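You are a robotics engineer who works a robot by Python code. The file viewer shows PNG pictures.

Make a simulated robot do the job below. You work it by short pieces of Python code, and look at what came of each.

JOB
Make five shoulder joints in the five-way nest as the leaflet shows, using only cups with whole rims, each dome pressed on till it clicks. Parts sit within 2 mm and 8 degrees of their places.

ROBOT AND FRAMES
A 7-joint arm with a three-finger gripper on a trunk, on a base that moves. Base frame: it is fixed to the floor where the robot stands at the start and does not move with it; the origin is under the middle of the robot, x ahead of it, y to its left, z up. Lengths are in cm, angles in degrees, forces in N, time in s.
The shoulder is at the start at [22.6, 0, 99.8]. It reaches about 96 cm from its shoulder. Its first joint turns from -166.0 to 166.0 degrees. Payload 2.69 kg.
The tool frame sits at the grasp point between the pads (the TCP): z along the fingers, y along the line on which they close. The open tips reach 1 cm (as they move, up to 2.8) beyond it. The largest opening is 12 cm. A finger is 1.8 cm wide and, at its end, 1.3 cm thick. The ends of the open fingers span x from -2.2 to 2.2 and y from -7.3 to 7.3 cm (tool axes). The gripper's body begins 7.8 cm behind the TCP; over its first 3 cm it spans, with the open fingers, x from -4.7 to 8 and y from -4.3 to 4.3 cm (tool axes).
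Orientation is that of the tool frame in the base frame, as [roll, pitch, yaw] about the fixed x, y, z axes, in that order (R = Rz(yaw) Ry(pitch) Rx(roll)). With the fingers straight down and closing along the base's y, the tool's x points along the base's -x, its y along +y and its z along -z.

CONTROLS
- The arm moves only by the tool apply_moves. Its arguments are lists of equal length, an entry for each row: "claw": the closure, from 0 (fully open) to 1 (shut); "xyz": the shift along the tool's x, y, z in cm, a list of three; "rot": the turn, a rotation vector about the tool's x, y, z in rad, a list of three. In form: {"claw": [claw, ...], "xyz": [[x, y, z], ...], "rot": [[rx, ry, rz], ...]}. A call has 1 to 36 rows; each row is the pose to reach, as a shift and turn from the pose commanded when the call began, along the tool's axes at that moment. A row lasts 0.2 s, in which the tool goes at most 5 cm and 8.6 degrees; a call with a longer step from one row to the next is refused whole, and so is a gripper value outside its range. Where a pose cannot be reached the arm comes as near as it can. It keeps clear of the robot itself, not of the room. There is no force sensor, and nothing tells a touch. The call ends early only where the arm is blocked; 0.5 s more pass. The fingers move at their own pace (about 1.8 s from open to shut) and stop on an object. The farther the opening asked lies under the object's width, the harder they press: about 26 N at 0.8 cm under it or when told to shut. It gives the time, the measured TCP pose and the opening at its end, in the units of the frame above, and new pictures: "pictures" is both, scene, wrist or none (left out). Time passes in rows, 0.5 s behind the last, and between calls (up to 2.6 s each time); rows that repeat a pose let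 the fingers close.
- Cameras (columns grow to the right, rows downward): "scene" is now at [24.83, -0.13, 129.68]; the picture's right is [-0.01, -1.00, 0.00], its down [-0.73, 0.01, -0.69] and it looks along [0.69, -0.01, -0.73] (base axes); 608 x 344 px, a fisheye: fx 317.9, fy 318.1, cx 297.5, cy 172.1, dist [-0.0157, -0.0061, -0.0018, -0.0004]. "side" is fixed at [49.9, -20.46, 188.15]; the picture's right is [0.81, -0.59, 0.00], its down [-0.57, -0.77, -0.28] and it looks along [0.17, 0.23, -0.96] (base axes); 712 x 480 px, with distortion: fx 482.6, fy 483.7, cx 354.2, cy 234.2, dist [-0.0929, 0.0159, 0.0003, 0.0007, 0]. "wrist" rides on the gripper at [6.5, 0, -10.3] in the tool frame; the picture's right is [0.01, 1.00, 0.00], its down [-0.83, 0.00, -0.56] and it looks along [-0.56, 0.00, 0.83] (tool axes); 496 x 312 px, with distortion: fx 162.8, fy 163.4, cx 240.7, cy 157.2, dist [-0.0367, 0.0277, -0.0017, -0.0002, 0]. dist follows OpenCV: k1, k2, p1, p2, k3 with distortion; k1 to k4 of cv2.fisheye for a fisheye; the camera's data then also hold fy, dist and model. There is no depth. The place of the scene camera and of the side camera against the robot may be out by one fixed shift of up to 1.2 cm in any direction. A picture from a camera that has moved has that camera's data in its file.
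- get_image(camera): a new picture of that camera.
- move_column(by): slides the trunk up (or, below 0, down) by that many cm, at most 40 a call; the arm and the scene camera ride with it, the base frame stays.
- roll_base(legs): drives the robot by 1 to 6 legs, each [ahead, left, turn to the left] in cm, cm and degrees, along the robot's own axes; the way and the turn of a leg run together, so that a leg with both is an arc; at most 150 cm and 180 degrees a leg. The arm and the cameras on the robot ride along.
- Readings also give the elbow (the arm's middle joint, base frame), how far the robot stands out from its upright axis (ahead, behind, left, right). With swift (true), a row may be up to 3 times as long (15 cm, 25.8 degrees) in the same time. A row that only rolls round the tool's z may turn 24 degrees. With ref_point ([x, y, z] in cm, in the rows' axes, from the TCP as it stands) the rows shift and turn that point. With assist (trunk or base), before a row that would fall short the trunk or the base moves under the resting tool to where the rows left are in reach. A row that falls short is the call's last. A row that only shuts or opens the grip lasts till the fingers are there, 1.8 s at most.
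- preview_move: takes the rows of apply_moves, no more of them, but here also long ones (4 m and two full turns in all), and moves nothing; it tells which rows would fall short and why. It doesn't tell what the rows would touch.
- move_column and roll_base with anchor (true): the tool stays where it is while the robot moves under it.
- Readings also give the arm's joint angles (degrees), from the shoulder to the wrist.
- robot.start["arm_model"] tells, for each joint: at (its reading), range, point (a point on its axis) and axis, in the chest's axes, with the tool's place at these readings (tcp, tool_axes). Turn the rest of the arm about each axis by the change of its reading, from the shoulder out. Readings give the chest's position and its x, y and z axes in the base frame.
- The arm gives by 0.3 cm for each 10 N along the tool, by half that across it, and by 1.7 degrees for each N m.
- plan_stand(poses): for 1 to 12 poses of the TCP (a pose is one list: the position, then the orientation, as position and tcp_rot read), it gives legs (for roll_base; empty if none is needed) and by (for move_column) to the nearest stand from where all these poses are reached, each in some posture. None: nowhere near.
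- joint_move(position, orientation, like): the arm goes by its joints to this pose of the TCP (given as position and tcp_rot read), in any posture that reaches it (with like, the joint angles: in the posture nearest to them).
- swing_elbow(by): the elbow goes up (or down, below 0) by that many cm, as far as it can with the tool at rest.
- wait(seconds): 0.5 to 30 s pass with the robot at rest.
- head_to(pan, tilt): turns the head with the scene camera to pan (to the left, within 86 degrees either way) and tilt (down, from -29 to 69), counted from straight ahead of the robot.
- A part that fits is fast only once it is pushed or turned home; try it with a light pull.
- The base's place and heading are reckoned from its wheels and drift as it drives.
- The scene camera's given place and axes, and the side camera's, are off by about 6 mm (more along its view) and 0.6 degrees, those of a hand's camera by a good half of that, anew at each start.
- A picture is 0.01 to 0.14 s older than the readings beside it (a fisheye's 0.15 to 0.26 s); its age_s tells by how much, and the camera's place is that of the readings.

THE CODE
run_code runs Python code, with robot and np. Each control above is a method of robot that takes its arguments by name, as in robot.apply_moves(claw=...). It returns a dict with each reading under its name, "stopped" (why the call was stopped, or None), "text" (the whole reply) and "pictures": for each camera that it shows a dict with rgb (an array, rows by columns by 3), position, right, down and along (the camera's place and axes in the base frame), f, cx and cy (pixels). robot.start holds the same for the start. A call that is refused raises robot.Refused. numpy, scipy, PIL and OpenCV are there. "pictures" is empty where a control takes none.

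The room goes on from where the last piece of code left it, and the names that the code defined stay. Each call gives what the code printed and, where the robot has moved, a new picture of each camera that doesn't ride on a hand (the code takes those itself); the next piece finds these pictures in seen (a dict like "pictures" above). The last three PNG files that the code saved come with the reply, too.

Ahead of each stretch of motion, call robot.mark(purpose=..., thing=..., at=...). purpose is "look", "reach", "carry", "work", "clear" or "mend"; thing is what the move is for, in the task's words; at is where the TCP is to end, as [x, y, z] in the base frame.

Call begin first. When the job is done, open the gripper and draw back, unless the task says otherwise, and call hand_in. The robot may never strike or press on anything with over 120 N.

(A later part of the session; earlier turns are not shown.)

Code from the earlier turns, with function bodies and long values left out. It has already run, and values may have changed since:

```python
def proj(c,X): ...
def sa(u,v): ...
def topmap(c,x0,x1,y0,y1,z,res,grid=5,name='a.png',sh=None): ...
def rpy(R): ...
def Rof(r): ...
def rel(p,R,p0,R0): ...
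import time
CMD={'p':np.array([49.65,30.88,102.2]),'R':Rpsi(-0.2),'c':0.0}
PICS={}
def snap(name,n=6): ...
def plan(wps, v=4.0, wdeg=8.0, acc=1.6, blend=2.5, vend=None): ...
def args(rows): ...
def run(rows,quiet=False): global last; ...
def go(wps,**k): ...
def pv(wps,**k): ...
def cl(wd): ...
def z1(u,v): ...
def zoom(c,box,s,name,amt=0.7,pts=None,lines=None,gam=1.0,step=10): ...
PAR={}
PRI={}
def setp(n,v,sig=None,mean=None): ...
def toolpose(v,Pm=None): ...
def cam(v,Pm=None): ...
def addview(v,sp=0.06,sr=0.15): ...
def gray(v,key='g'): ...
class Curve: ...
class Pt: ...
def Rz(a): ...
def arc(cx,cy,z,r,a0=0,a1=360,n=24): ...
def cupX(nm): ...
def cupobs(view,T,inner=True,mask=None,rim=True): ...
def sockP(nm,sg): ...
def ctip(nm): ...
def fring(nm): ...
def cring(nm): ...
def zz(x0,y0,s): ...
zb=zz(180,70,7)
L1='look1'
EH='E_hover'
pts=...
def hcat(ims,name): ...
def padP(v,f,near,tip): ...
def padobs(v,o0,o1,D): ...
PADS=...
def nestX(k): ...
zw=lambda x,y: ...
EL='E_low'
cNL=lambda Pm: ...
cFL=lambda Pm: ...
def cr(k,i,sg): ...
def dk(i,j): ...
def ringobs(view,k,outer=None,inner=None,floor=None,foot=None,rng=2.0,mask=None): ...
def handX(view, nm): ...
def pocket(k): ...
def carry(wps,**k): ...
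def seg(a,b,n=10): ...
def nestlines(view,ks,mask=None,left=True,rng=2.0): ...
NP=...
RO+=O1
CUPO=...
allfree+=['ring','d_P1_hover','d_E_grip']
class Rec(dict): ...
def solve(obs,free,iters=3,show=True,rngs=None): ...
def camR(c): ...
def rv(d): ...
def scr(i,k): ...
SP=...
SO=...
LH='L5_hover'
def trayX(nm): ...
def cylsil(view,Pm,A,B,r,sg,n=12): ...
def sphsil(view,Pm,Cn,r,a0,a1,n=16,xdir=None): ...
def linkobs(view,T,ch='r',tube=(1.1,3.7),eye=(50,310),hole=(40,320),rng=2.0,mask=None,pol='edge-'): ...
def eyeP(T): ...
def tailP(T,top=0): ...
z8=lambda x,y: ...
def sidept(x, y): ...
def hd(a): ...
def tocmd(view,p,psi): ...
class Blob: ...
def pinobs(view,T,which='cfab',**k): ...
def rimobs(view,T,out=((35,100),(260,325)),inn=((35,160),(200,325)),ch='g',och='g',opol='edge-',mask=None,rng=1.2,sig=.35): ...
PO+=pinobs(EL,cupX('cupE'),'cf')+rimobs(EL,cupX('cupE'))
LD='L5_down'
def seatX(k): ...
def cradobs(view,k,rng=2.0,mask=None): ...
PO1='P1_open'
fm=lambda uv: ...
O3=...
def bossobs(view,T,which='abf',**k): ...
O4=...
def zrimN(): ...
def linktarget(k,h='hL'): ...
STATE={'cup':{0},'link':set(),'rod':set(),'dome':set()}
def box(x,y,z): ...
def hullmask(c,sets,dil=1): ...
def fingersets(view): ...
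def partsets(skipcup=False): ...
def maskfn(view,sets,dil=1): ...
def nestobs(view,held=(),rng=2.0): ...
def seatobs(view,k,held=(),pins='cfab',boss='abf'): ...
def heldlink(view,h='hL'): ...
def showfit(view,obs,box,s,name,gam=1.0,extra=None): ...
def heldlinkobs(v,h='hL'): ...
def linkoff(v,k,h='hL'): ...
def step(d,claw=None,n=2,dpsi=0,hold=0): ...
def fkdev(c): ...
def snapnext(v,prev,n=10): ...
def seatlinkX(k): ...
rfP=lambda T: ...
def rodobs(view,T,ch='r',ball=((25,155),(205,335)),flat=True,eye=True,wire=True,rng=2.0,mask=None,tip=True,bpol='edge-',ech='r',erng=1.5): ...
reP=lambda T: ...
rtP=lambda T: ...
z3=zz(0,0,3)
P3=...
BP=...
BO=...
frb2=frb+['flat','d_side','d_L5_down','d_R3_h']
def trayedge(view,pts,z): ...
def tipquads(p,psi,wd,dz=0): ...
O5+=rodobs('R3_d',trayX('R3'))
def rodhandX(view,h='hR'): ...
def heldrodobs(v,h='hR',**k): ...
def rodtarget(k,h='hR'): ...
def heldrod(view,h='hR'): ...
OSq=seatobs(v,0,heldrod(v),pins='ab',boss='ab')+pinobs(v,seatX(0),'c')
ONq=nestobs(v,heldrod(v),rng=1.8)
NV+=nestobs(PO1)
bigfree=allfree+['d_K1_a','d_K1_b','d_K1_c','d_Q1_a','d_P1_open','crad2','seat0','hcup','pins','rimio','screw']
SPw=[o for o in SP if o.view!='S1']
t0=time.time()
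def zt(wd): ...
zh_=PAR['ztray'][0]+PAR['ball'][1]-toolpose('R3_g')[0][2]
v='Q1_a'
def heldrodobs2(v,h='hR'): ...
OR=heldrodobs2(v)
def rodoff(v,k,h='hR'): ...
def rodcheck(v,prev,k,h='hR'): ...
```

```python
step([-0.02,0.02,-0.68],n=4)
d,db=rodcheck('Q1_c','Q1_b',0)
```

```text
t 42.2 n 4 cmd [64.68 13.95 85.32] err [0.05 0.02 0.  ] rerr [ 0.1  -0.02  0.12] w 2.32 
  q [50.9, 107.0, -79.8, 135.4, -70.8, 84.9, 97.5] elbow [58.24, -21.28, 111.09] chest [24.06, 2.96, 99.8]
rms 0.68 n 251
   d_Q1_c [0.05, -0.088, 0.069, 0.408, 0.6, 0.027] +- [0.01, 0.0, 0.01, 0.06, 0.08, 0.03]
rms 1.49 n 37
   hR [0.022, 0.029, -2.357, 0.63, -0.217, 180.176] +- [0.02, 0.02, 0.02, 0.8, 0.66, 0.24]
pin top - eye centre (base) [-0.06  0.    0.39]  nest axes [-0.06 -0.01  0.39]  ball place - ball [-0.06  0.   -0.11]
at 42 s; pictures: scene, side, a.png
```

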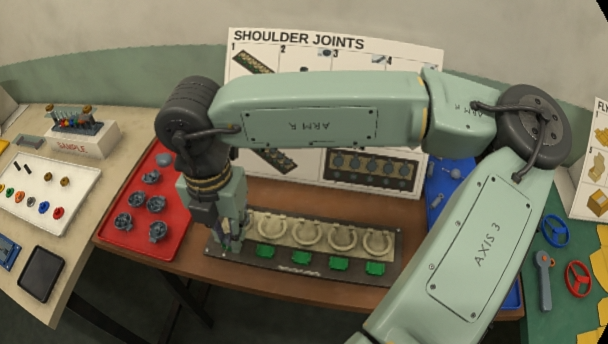

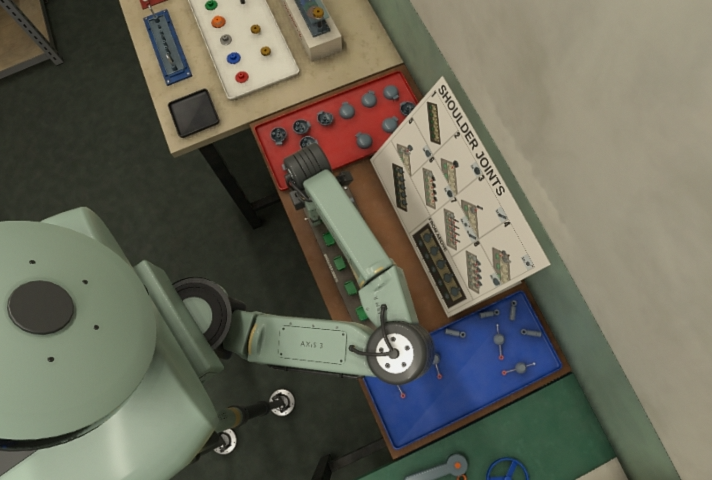

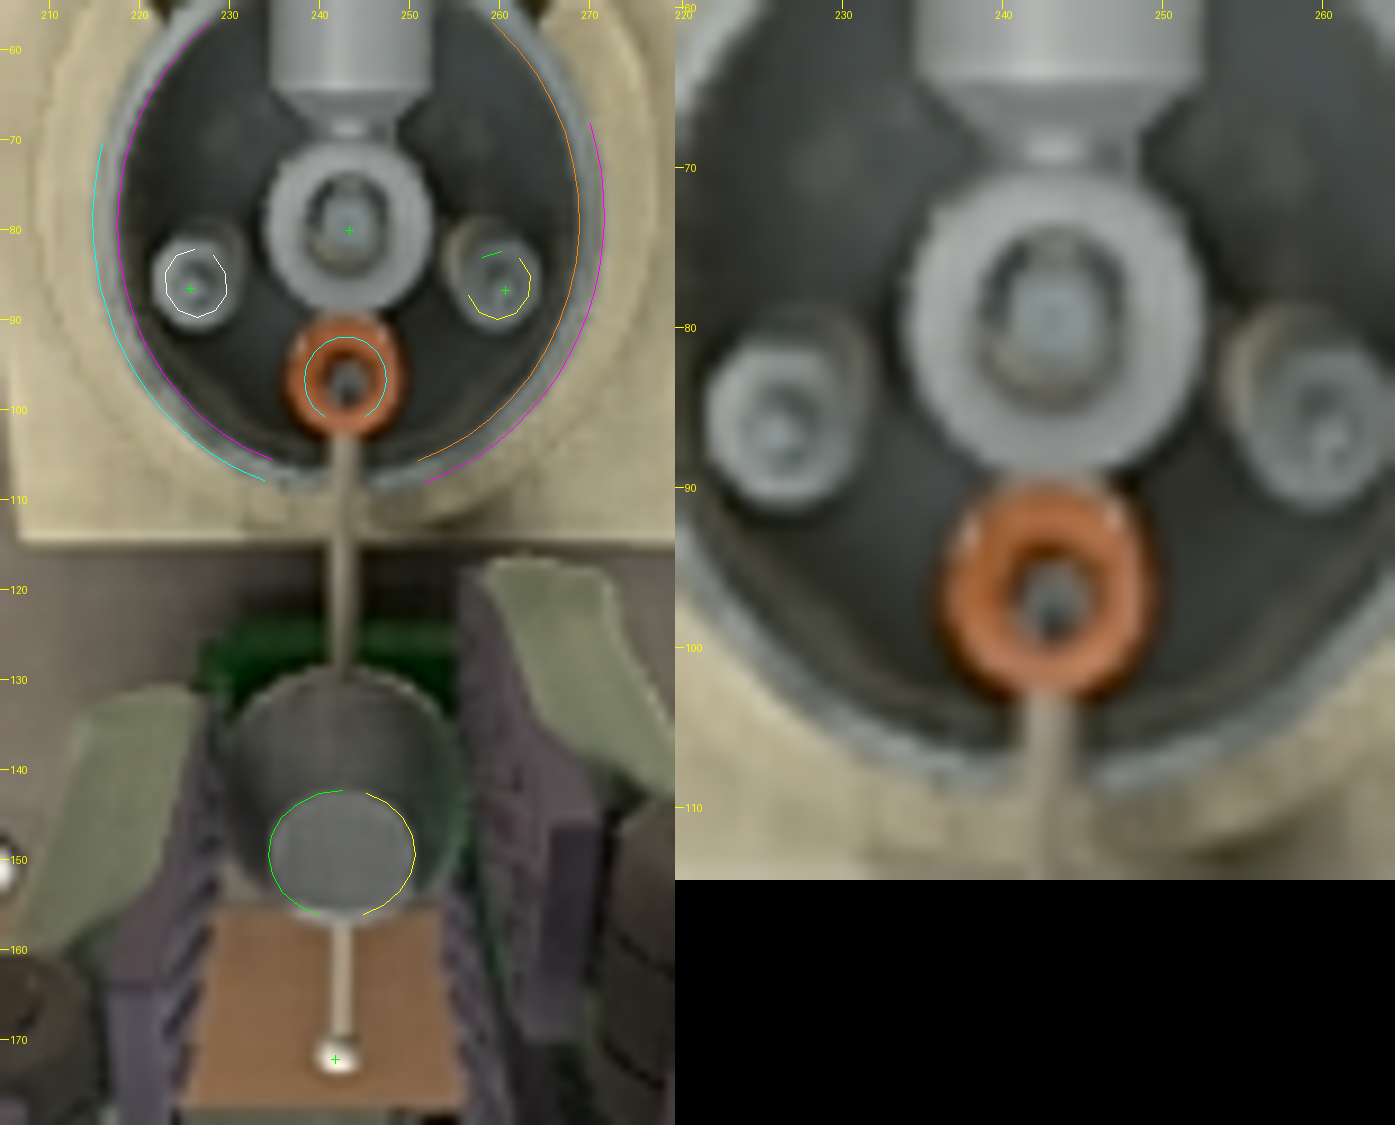

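```python
p=CMD['p']+[-0.04,0,-0.09];R=CMD['R']
run([(p,R,CMD['c']),(p,R,CMD['c']),(p,R,cl(3.2))])
def seatrodX(k):
    def T(Pm,X):
        h=Pm['sr%d'%k]; return nestX(k)(Pm,(np.atleast_2d(X)-[0,0,Pm['ball'][1]])@(Rz(h[5])@rv([h[3],h[4],0])).T+h[:3]+[-4.99,0,Pm['floor'][1]+Pm['hcup'][0]])
    return T
for k in range(5): setp('sr%d'%k,np.zeros(6),[.2,.2,.2,4,2,4])
def rodfinal(v,prev,k):
    snapnext(v,prev)
    ON=nestobs(v,heldrod(v)); OS=seatobs(v,k,heldrod(v),pins='ab',boss='ab')+pinobs(v,seatX(k),'c'); solve(ON+OS,['d_'+v,'seat%d'%k])
    OR=rodobs(v,seatrodX(k),ball=None,ech='rg',wire=False,tip=False)+[Blob(v,rtP(seatrodX(k)),'b',rng=2,sm=1.5,sig=.5)]
    OL=linkobs(v,seatlinkX(k),ch='b',eye=(40,320),tube=None,rng=1.3)+linkobs(v,seatlinkX(k),ch='y',eye=None,hole=None,tube=(2.9,3.5),rng=2,pol='edge')
    solve(OR+OL,['sr%d'%k,'sl%d'%k])
    hcat([showfit(v,OR+OS+OL,(200,0,285,180),6,None,gam=.8),zoom(PICS[v],(200,0,285,180),6,None,gam=.7)],'a.png')
rodfinal('Q1_d','Q1_c',0); STATE['rod'].add(0)
```

```text
t 43.1 n 3 cmd [64.64 13.95 85.23] err [-0.04  0.1  -0.06] rerr [ 0.1  -0.02  0.12] w 3.2 
  q [50.9, 106.9, -80.0, 135.6, -71.1, 84.7, 97.6] elbow [58.24, -21.28, 111.09] chest [24.06, 2.97, 99.78]
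rms 0.72 n 254
   d_Q1_d [0.063, -0.056, -0.026, 0.32, 0.639, 0.017] +- [0.01, 0.01, 0.01, 0.06, 0.08, 0.04]
   seat0 [0.003, 0.001, 0.007, -0.061, -0.196, -0.532] +- [0.01, 0.01, 0.02, 0.62, 0.62, 0.49]
rms 1.27 n 88
   sr0 [0.076, 0.014, 0.19, 0.668, 0.643, -0.254] +- [0.02, 0.02, 0.04, 1.35, 0.81, 0.35]
   sl0 [0.029, 0.004, 0.254, -0.737, -4.663, -0.033] +- [0.01, 0.02, 0.08, 3.96, 1.71, 0.24]
at 43 s; pictures: scene, side, a.png
```

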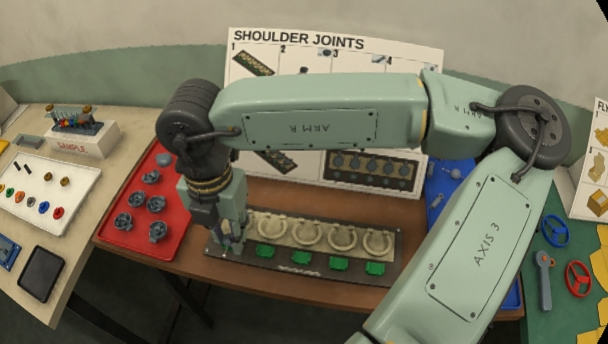

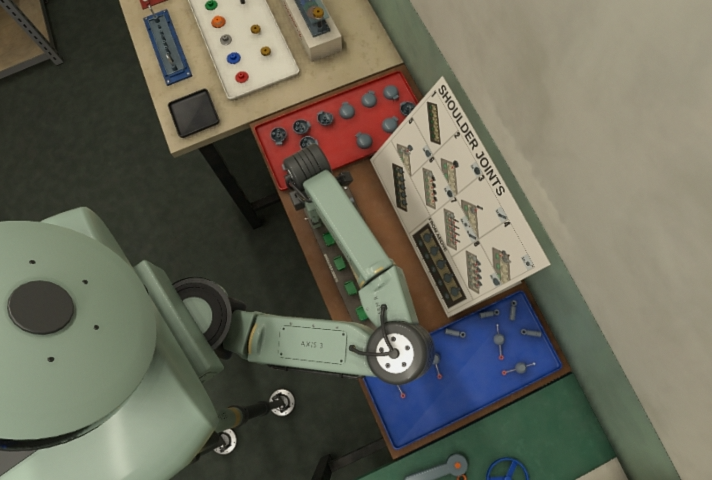

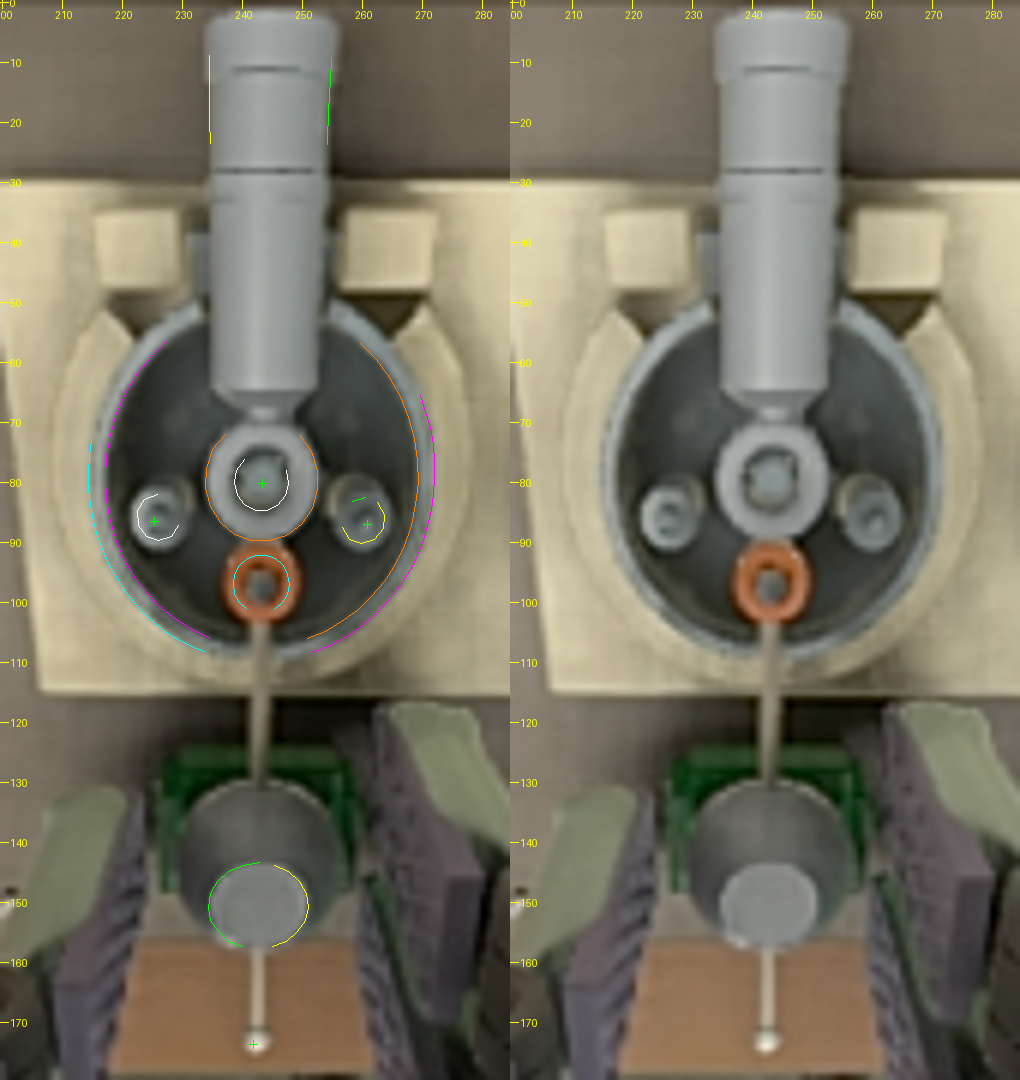

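```python
def fitpt(nm,obs,init):
    setp(nm,init); O=[Pt(v,lambda Pm:Pm[nm][None],uv) for v,uv in obs]; solve(O,[nm]); return O
# calibrate the scene camera on the nest and trays
zc=zz(215,20,6)
zoom(PICS['C2'],(90,100,410,300),5,'a.png')
topmap(cam('S1'),78,106,12,42,81.0,40,grid=2,name='b.png',sh=(1,.8))
zoom(PICS['look1'],(160,160,330,265),8,'c.png')
```

```text
at 43 s; pictures: a.png, b.png, c.png
```

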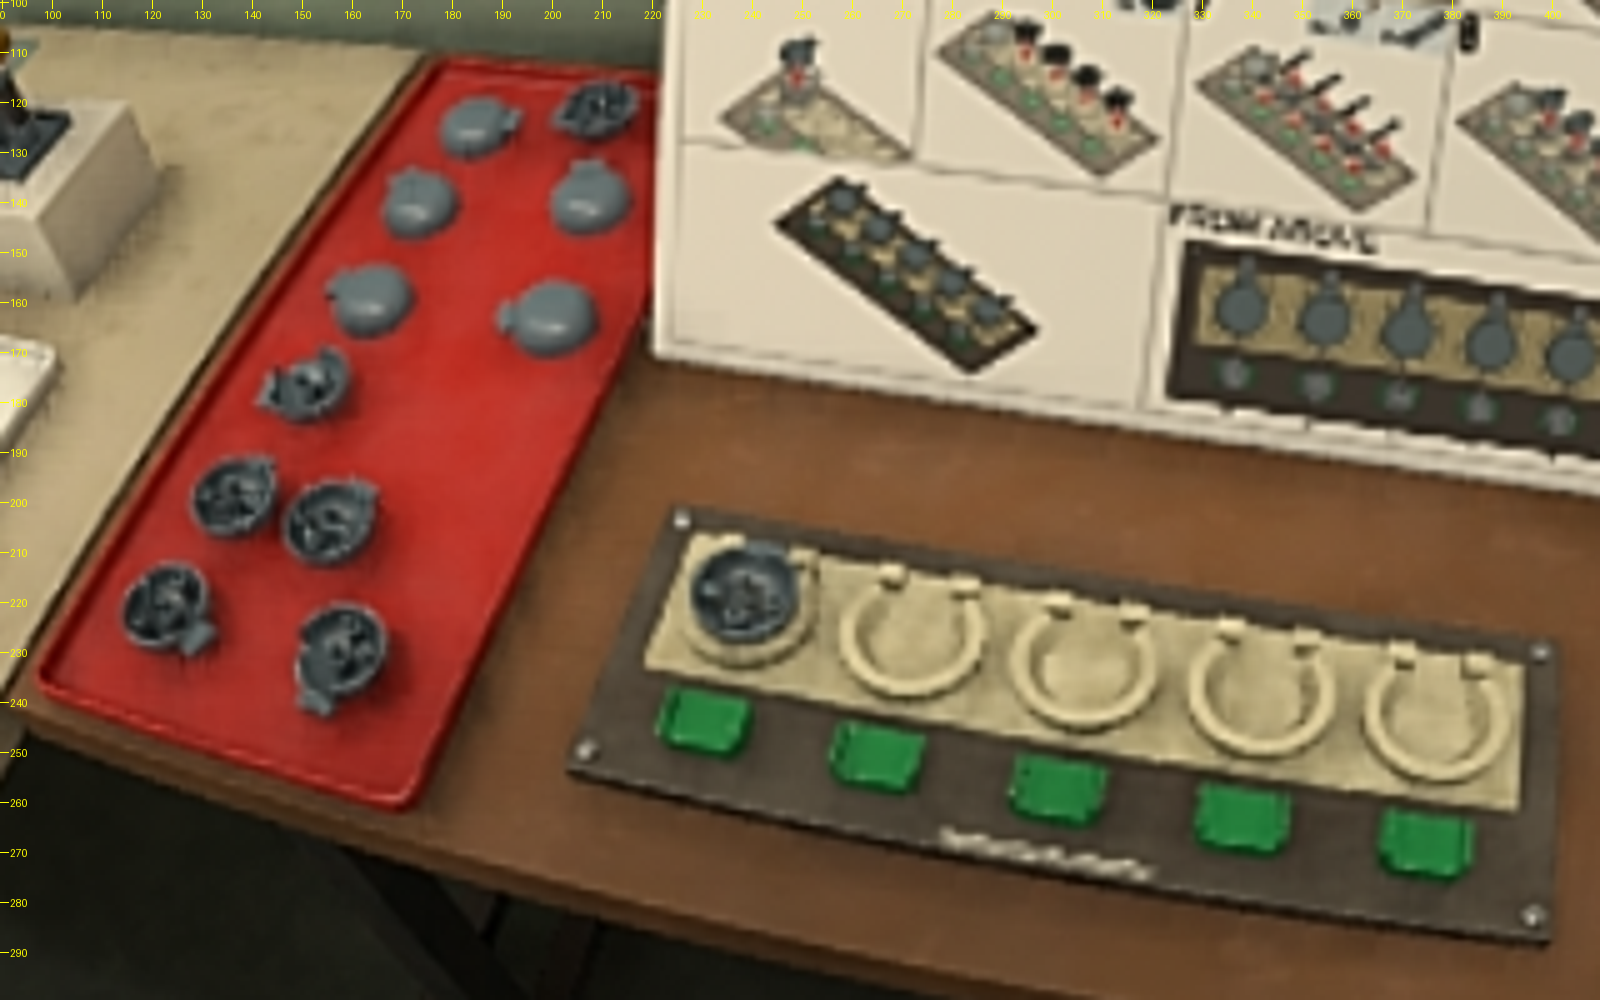

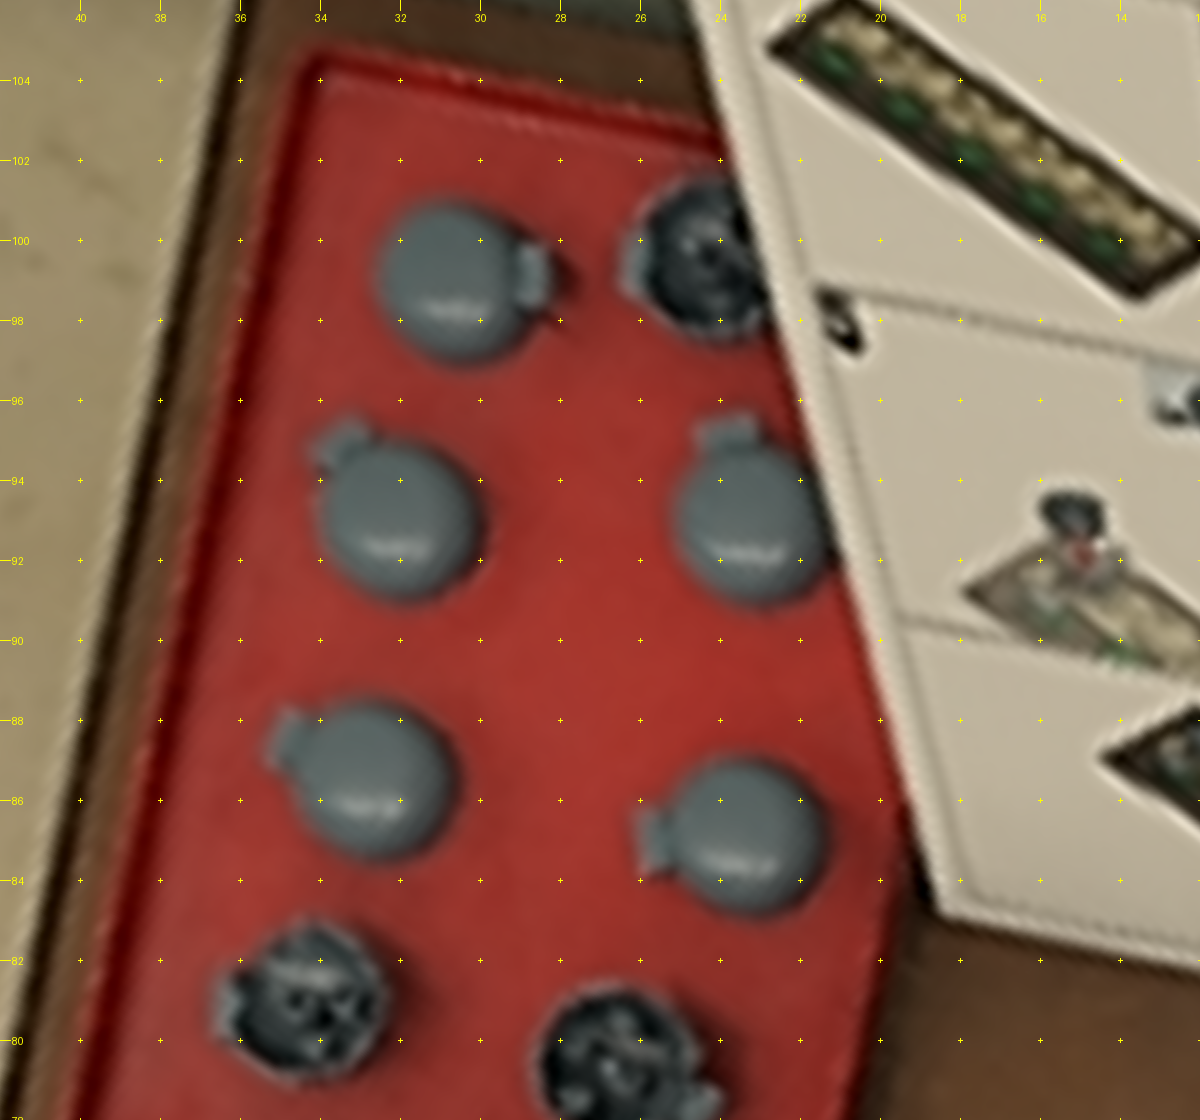

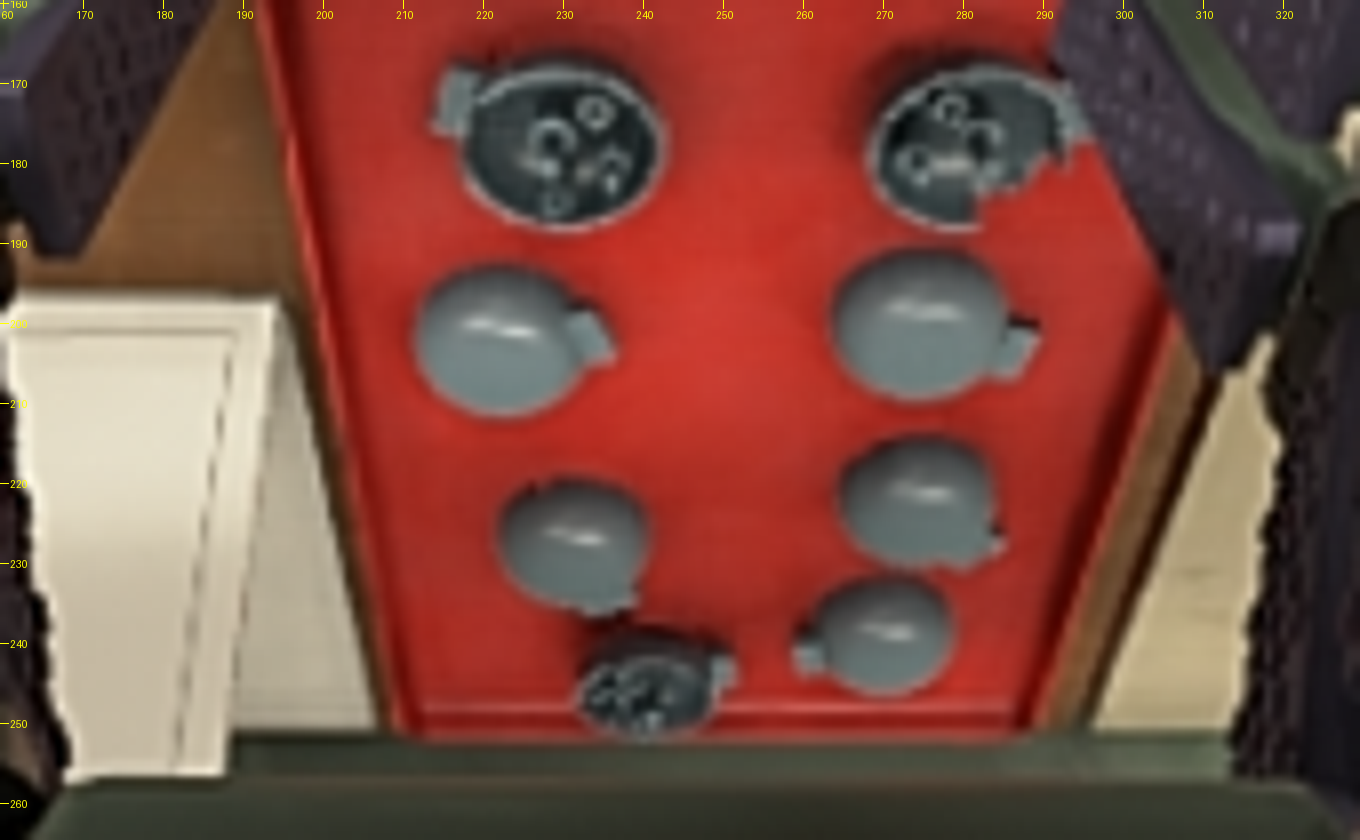

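```python
z5=zz(90,100,5)
CP=[Pt('C2',scr(0,0),z5(587,749)),Pt('C2',scr(1,0),z5(682,519)),Pt('C2',scr(0,4),z5(1533,915)),Pt('C2',scr(1,4),z5(1541,652))]
for n,uv in dict(B=(165,604),D=(234,496),C=(329,521)).items(): CP.append(Pt('C2',lambda Pm,n=n:cupX('cup'+n)(Pm,[0,0,0]),z5(*uv),.8))
CP+=[Pt('C2',eyeP(trayX('L4')),zc(1356,1057),.6),Pt('C2',eyeP(trayX('L1')),zc(1300,860),.8)]
for k in range(1,5): CP+=ringobs('C2',k,inner=(70,290),rng=1.5)
solve(CP[:9],['d_scene'],show=False); solve(CP,['d_scene'])
zq=zz(160,160,8)
LF=[]
LF+=fitpt('lfBL',[('S1',sa(101,497)),('C2',zc(33,910)),(L1,zq(278,298))],[83,18.5,80.4])
LF+=fitpt('lfBR',[('S1',sa(492,1287)),('C2',zc(1230,1083))],[74,-22.5,80.4])
LF+=fitpt('lfTR',[('S1',sa(1003,1022)),('C2',zc(1375,186))],[88,-25,107])
LF+=fitpt('lfTL',[('S1',sa(463,80)),('C2',zc(84,47))],[97,15,107])
solve(LF+CP+SP+SO+BP,['lfBL','lfBR','lfTR','lfTL','d_scene','d_side'])
# domes
setp('dsh',[2.005,1.6,2.3],[.02,.3,.5]); setp('dneck',[2.65,0.72,0.85],.3)
def domesurf(Pm,th,ph):
    Rr,H,n=Pm['dsh']; r=Rr*np.cos(ph)**(2/n); z=H*np.sin(ph)**(2/n); return np.c_[r*np.cos(th),r*np.sin(th),z]
_TH,_PH=[a.ravel() for a in np.meshgrid(np.radians(np.arange(0,360,2)),np.radians(np.arange(0,90,2)))]
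class Sil(Curve):
    def __init__(s,view,T,kind='edge+',ch='rg',skip=28,zmin=-1,**k):
        s.T=T;s.skip=skip;s.zmin=zmin;s.th=s.ph=None
        Curve.__init__(s,view,lambda Pm:T(Pm,domesurf(Pm,s.th,s.ph)),kind,ch,ref=lambda Pm:T(Pm,[0,0,.6]),**k); s.pick()
    def pick(s):
        uv=proj(cam(s.view),s.T(PAR,domesurf(PAR,_TH,_PH))); a=np.radians(np.arange(0,360,7.5)); i=(uv@np.array([np.cos(a),np.sin(a)])).argmax(0)
        s.th=_TH[i];s.ph=_PH[i]
    def measure(s,Pm=None,rng=None):
        s.pick(); Curve.measure(s,Pm,rng); c=cam(s.view)
        M=hullmask(c,[s.T(PAR,box([1.7,2.75],[-.8,.8],[0.2,.9]))],1); uv=np.round(proj(c,s.fn(PAR))).astype(int)
        s.good&=M[np.clip(uv[:,1],0,M.shape[0]-1),np.clip(uv[:,0],0,M.shape[1]-1)]==0
        s.good&=domesurf(PAR,s.th,s.ph)[:,2]>s.zmin
for n,v in dict(a=(84.95,23.15,95),b=(86.4,32.5,67),c=(92.75,22.95,14),d=(92.85,31.85,37),e=(98.75,30.45,-90)).items(): setp('dome'+n,v)
def nk(T,sg): return lambda Pm:T(Pm,[Pm['dneck'][0],sg*Pm['dneck'][1],Pm['dneck'][2]])
def neckobs(view,T,ch='rg',pol='edge+',rng=1.5,mask=None,sides=True):
    cen=lambda Pm:T(Pm,[2.2,0,Pm['dneck'][2]]); O=[Curve(view,lambda Pm:T(Pm,seg([Pm['dneck'][0],-.55,Pm['dneck'][2]],[Pm['dneck'][0],.55,Pm['dneck'][2]],8)),pol,ch,rng,thr=4,ref=cen,mask=mask)]
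    if sides:
        for sg in(1,-1): O.append(Curve(view,lambda Pm,sg=sg:T(Pm,seg([2.15,sg*Pm['dneck'][1],Pm['dneck'][2]],[2.55,sg*Pm['dneck'][1],Pm['dneck'][2]],4)),pol,ch,rng,thr=4,ref=cen,mask=mask))
    return O
DO=[]
for n in 'abcde': DO+=[Sil(L1,trayX('dome'+n),'edge-','g',rng=2,sig=.5),Sil('C2',trayX('dome'+n),'edge-','g',rng=2,sig=.6),Sil('S1',trayX('dome'+n),'edge-','g',rng=2,sig=.6,mask=(lambda uv:uv[:,0]+uv[:,1]*1.12<528))]
for n in 'abc':
    for vv in(EH,EL): DO+=[Sil(vv,trayX('dome'+n),'edge+','rg',rng=3,mask=maskfn(vv,fingersets(vv)))]
DP=[Pt(EH,nk(trayX('domea'),1),zb(765,170)),Pt(EH,nk(trayX('domea'),-1),zb(867,97)),Pt(EH,nk(trayX('domec'),1),z3(1270,96),.7),Pt(EH,nk(trayX('domec'),-1),z3(1282,144),.7),
    Pt(EL,nk(trayX('domec'),1),z3(1366,134),.7),Pt(EL,nk(trayX('domec'),-1),z3(1373,188),.7),Pt(L1,nk(trayX('domea'),1),zq(603,312),.7),Pt(L1,nk(trayX('domea'),-1),zq(617,361),.7),
    Pt(L1,nk(trayX('domeb'),1),zq(1040,338),.7),Pt(L1,nk(trayX('domeb'),-1),zq(1017,380),.7)]
def sp2(x,y): return proj(SC2,[106-y/40,42-x/40,81.0])[0]
SC2=cam('S1')
DP+=[Pt('S1',nk(trayX('domed'),1),sp2(308,452),.7),Pt('S1',nk(trayX('domed'),-1),sp2(355,414),.7),Pt('S1',nk(trayX('domee'),1),sp2(548,243),.7),Pt('S1',nk(trayX('domee'),-1),sp2(548,308),.7)]
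solve(DO+DP,['dsh','dneck']+['dome'+n for n in 'abcde'],iters=4)
showfit(EL,DO+DP,(240,0,470,150),6,'a.png'); showfit(L1,DO+DP,(200,180,300,255),10,'b.png')
```

```text
rms 0.48 n 98
   d_scene [1.203, -0.533, -0.355, 0.381, 0.799, 0.298] +- [0.3, 0.19, 0.2, 0.17, 0.37, 0.11]
rms 0.6 n 6
   lfBL [83.375, 18.684, 80.311] +- [0.11, 0.07, 0.13]
rms 0.58 n 4
   lfBR [74.504, -22.679, 80.38] +- [0.14, 0.1, 0.25]
rms 0.1 n 4
   lfTR [89.35, -25.775, 106.358] +- [0.12, 0.07, 0.14]
rms 0.02 n 4
   lfTL [98.124, 15.454, 106.543] +- [0.16, 0.09, 0.15]
rms 0.97 n 339
   lfBL [83.376, 18.687, 80.322] +- [0.11, 0.07, 0.13]
   lfBR [74.504, -22.675, 80.4] +- [0.14, 0.1, 0.27]
   lfTR [89.336, -25.782, 106.387] +- [0.16, 0.08, 0.19]
   lfTL [98.102, 15.445, 106.589] +- [0.2, 0.1, 0.2]
   d_scene [1.106, -0.548, -0.423, 0.391, 0.676, 0.311] +- [0.23, 0.18, 0.16, 0.16, 0.28, 0.1]
   d_side [0.248, 0.121, 0.822, -0.137, 0.106, -0.058] +- [0.45, 0.16, 0.13, 0.08, 0.24, 0.03]
rms 1.34 n 488
   dsh [1.974, 1.589, 3.835] +- [0.01, 0.04, 0.25]
   dneck [2.485, 0.773, 1.16] +- [0.02, 0.02, 0.03]
   domea [85.24, 23.415, 97.456] +- [0.01, 0.01, 0.74]
   domeb [86.637, 32.741, 66.805] +- [0.01, 0.01, 2.54]
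   domec [93.095, 23.168, 13.113] +- [0.01, 0.01, 0.72]
   domed [93.046, 32.172, 34.781] +- [0.05, 0.04, 2.92]
   domee [99.354, 30.584, -99.019] +- [0.04, 0.03, 3.04]
at 43 s; pictures: a.png, b.png
```

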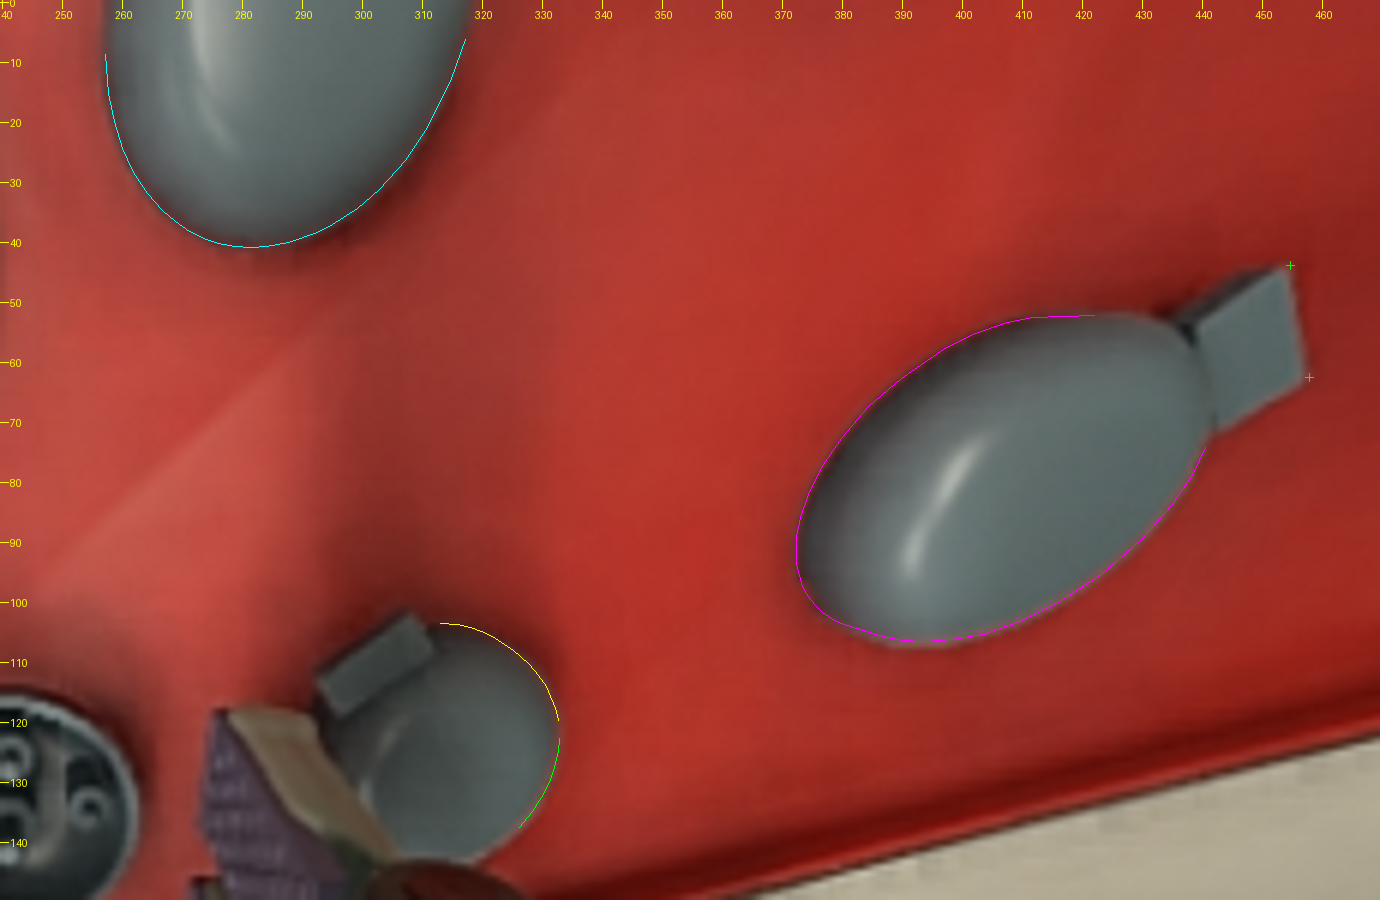

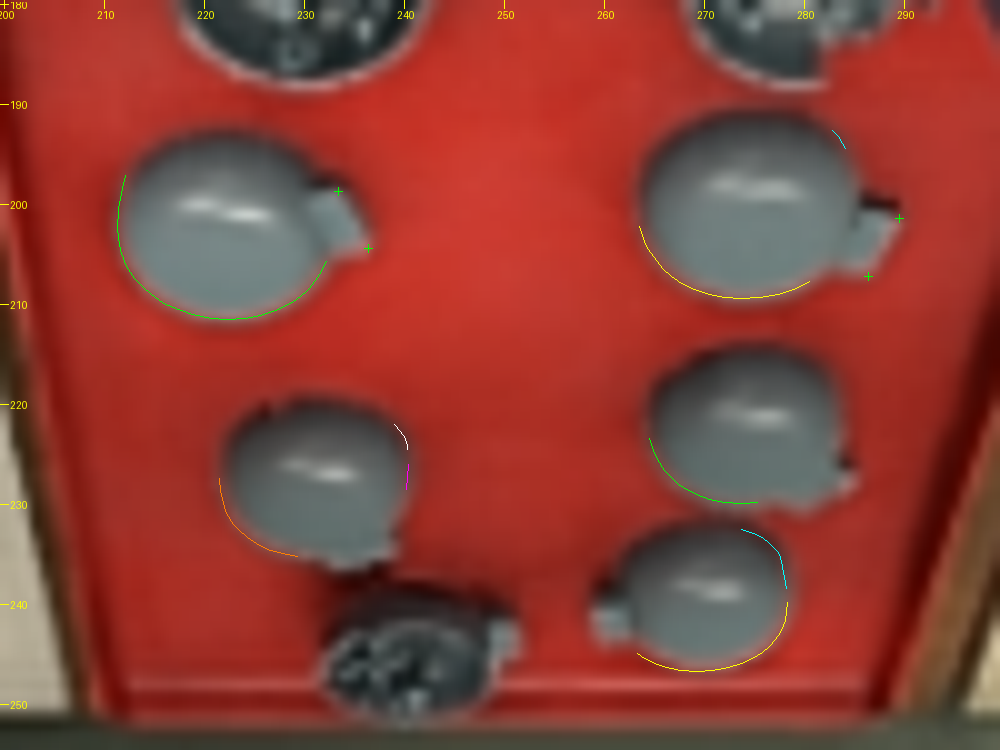

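```python
_g0=gray
def gray(v,key='g'):
    c=PICS[v]
    if key in('nr','nb','ny') and key not in c:
        im=c['rgb'].astype(np.float64); s=im.sum(2)+12
        c[key]={'nr':(im[...,0]-im[...,1])/s*300,'nb':(im[...,2]-im[...,0])/s*400,'ny':((im[...,0]+im[...,1])/2-im[...,2])/s*600}[key]
    return _g0(v,key)
setp('trayR',[83.2,29.4,-12.1]); setp('trayB',[70.2,-32.9,-12.1]); setp('tsz',[20.3,9.5,81.1],1)
def trayT(nm): return lambda Pm,X:np.atleast_2d(X)@Rz(Pm[nm][2]).T+np.r_[Pm[nm][:2],0]
def trayobs(view,nm,sides,rng=3):
    T=trayT(nm); m=maskfn(view,fingersets(view),2) if 'cmd_p' in PICS[view] else None; O=[]; c=cam(view); ct=Rz(PAR[nm][2]).T@(c['position']-np.r_[PAR[nm][:2],0])
    for s in sides:
        if s in'LR':
            sg=1 if s=='L' else -1; lo,hi=(max(-19,ct[0]-14),min(19,ct[0]+14)) if m else (-19,-2)
            f=lambda Pm,sg=sg,lo=lo,hi=hi:T(Pm,seg([lo,sg*Pm['tsz'][1],Pm['tsz'][2]],[hi,sg*Pm['tsz'][1],Pm['tsz'][2]],24))
        else:
            sg=1 if s=='F' else -1; f=lambda Pm,sg=sg:T(Pm,seg([sg*Pm['tsz'][0],-8,Pm['tsz'][2]],[sg*Pm['tsz'][0],8,Pm['tsz'][2]],16))
        O.append(Curve(view,f,'edge-','rg' if nm=='trayR' else 'br',rng,thr=5,ref=lambda Pm:T(Pm,[np.clip(ct[0],-15,15),0,81]),mask=m,sig=.6))
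    return O
TO=trayobs(L1,'trayR','LRNF',5)+trayobs(EH,'trayR','RN',5)+trayobs(EL,'trayR','RN',5)+trayobs('Q1_a','trayR','N',5)
TO+=trayobs(LH,'trayB','LRF',6)+trayobs(LD,'trayB','LRF',6)+trayobs('R3_h','trayB','LRN',6)
solve(TO,['trayR','trayB','tsz'],iters=4,rngs=[7,4,2,2])
hcat([showfit(LH,TO,(0,0,496,260),2,None),showfit('R3_h',TO,(0,0,496,260),2,None)],'a.png');hcat([showfit(L1,TO,(0,0,496,260),2,None),showfit(EH,TO,(0,0,496,260),2,None)],'b.png')
DO=[]
for n in 'abcde': DO+=[Sil(L1,trayX('dome'+n),'edge+','nr',rng=2,sig=.5),Sil('S1',trayX('dome'+n),'edge+','nr',rng=2,sig=.6,mask=(lambda uv:uv[:,0]+uv[:,1]*1.12<528))]
for n in 'abc':
    for vv in(EH,EL): DO+=[Sil(vv,trayX('dome'+n),'edge+','nr',rng=3,mask=maskfn(vv,fingersets(vv)))]
solve(DO+DP,['dsh','dneck']+['dome'+n for n in 'abcde'],iters=4)
showfit(EL,DO+DP,(240,0,470,150),6,'c.png')
```

```text
rms 0.69 n 222
   trayR [82.917, 29.51, -12.542] +- [0.03, 0.02, 0.06]
   trayB [69.859, -32.821, -12.386] +- [0.02, 0.01, 0.04]
   tsz [21.093, 9.73, 80.865] +- [0.03, 0.01, 0.02]
rms 1.07 n 523
   dsh [1.964, 1.553, 3.865] +- [0.01, 0.04, 0.28]
   dneck [2.509, 0.777, 1.083] +- [0.02, 0.02, 0.03]
   domea [85.27, 23.358, 97.529] +- [0.01, 0.01, 0.73]
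   domeb [86.679, 32.734, 66.705] +- [0.01, 0.01, 2.56]
   domec [93.139, 23.12, 13.144] +- [0.01, 0.01, 0.71]
   domed [93.345, 32.256, 38.5] +- [0.03, 0.02, 2.93]
   domee [99.238, 30.675, -95.543] +- [0.03, 0.03, 2.98]
at 43 s; pictures: a.png, b.png, c.png
```

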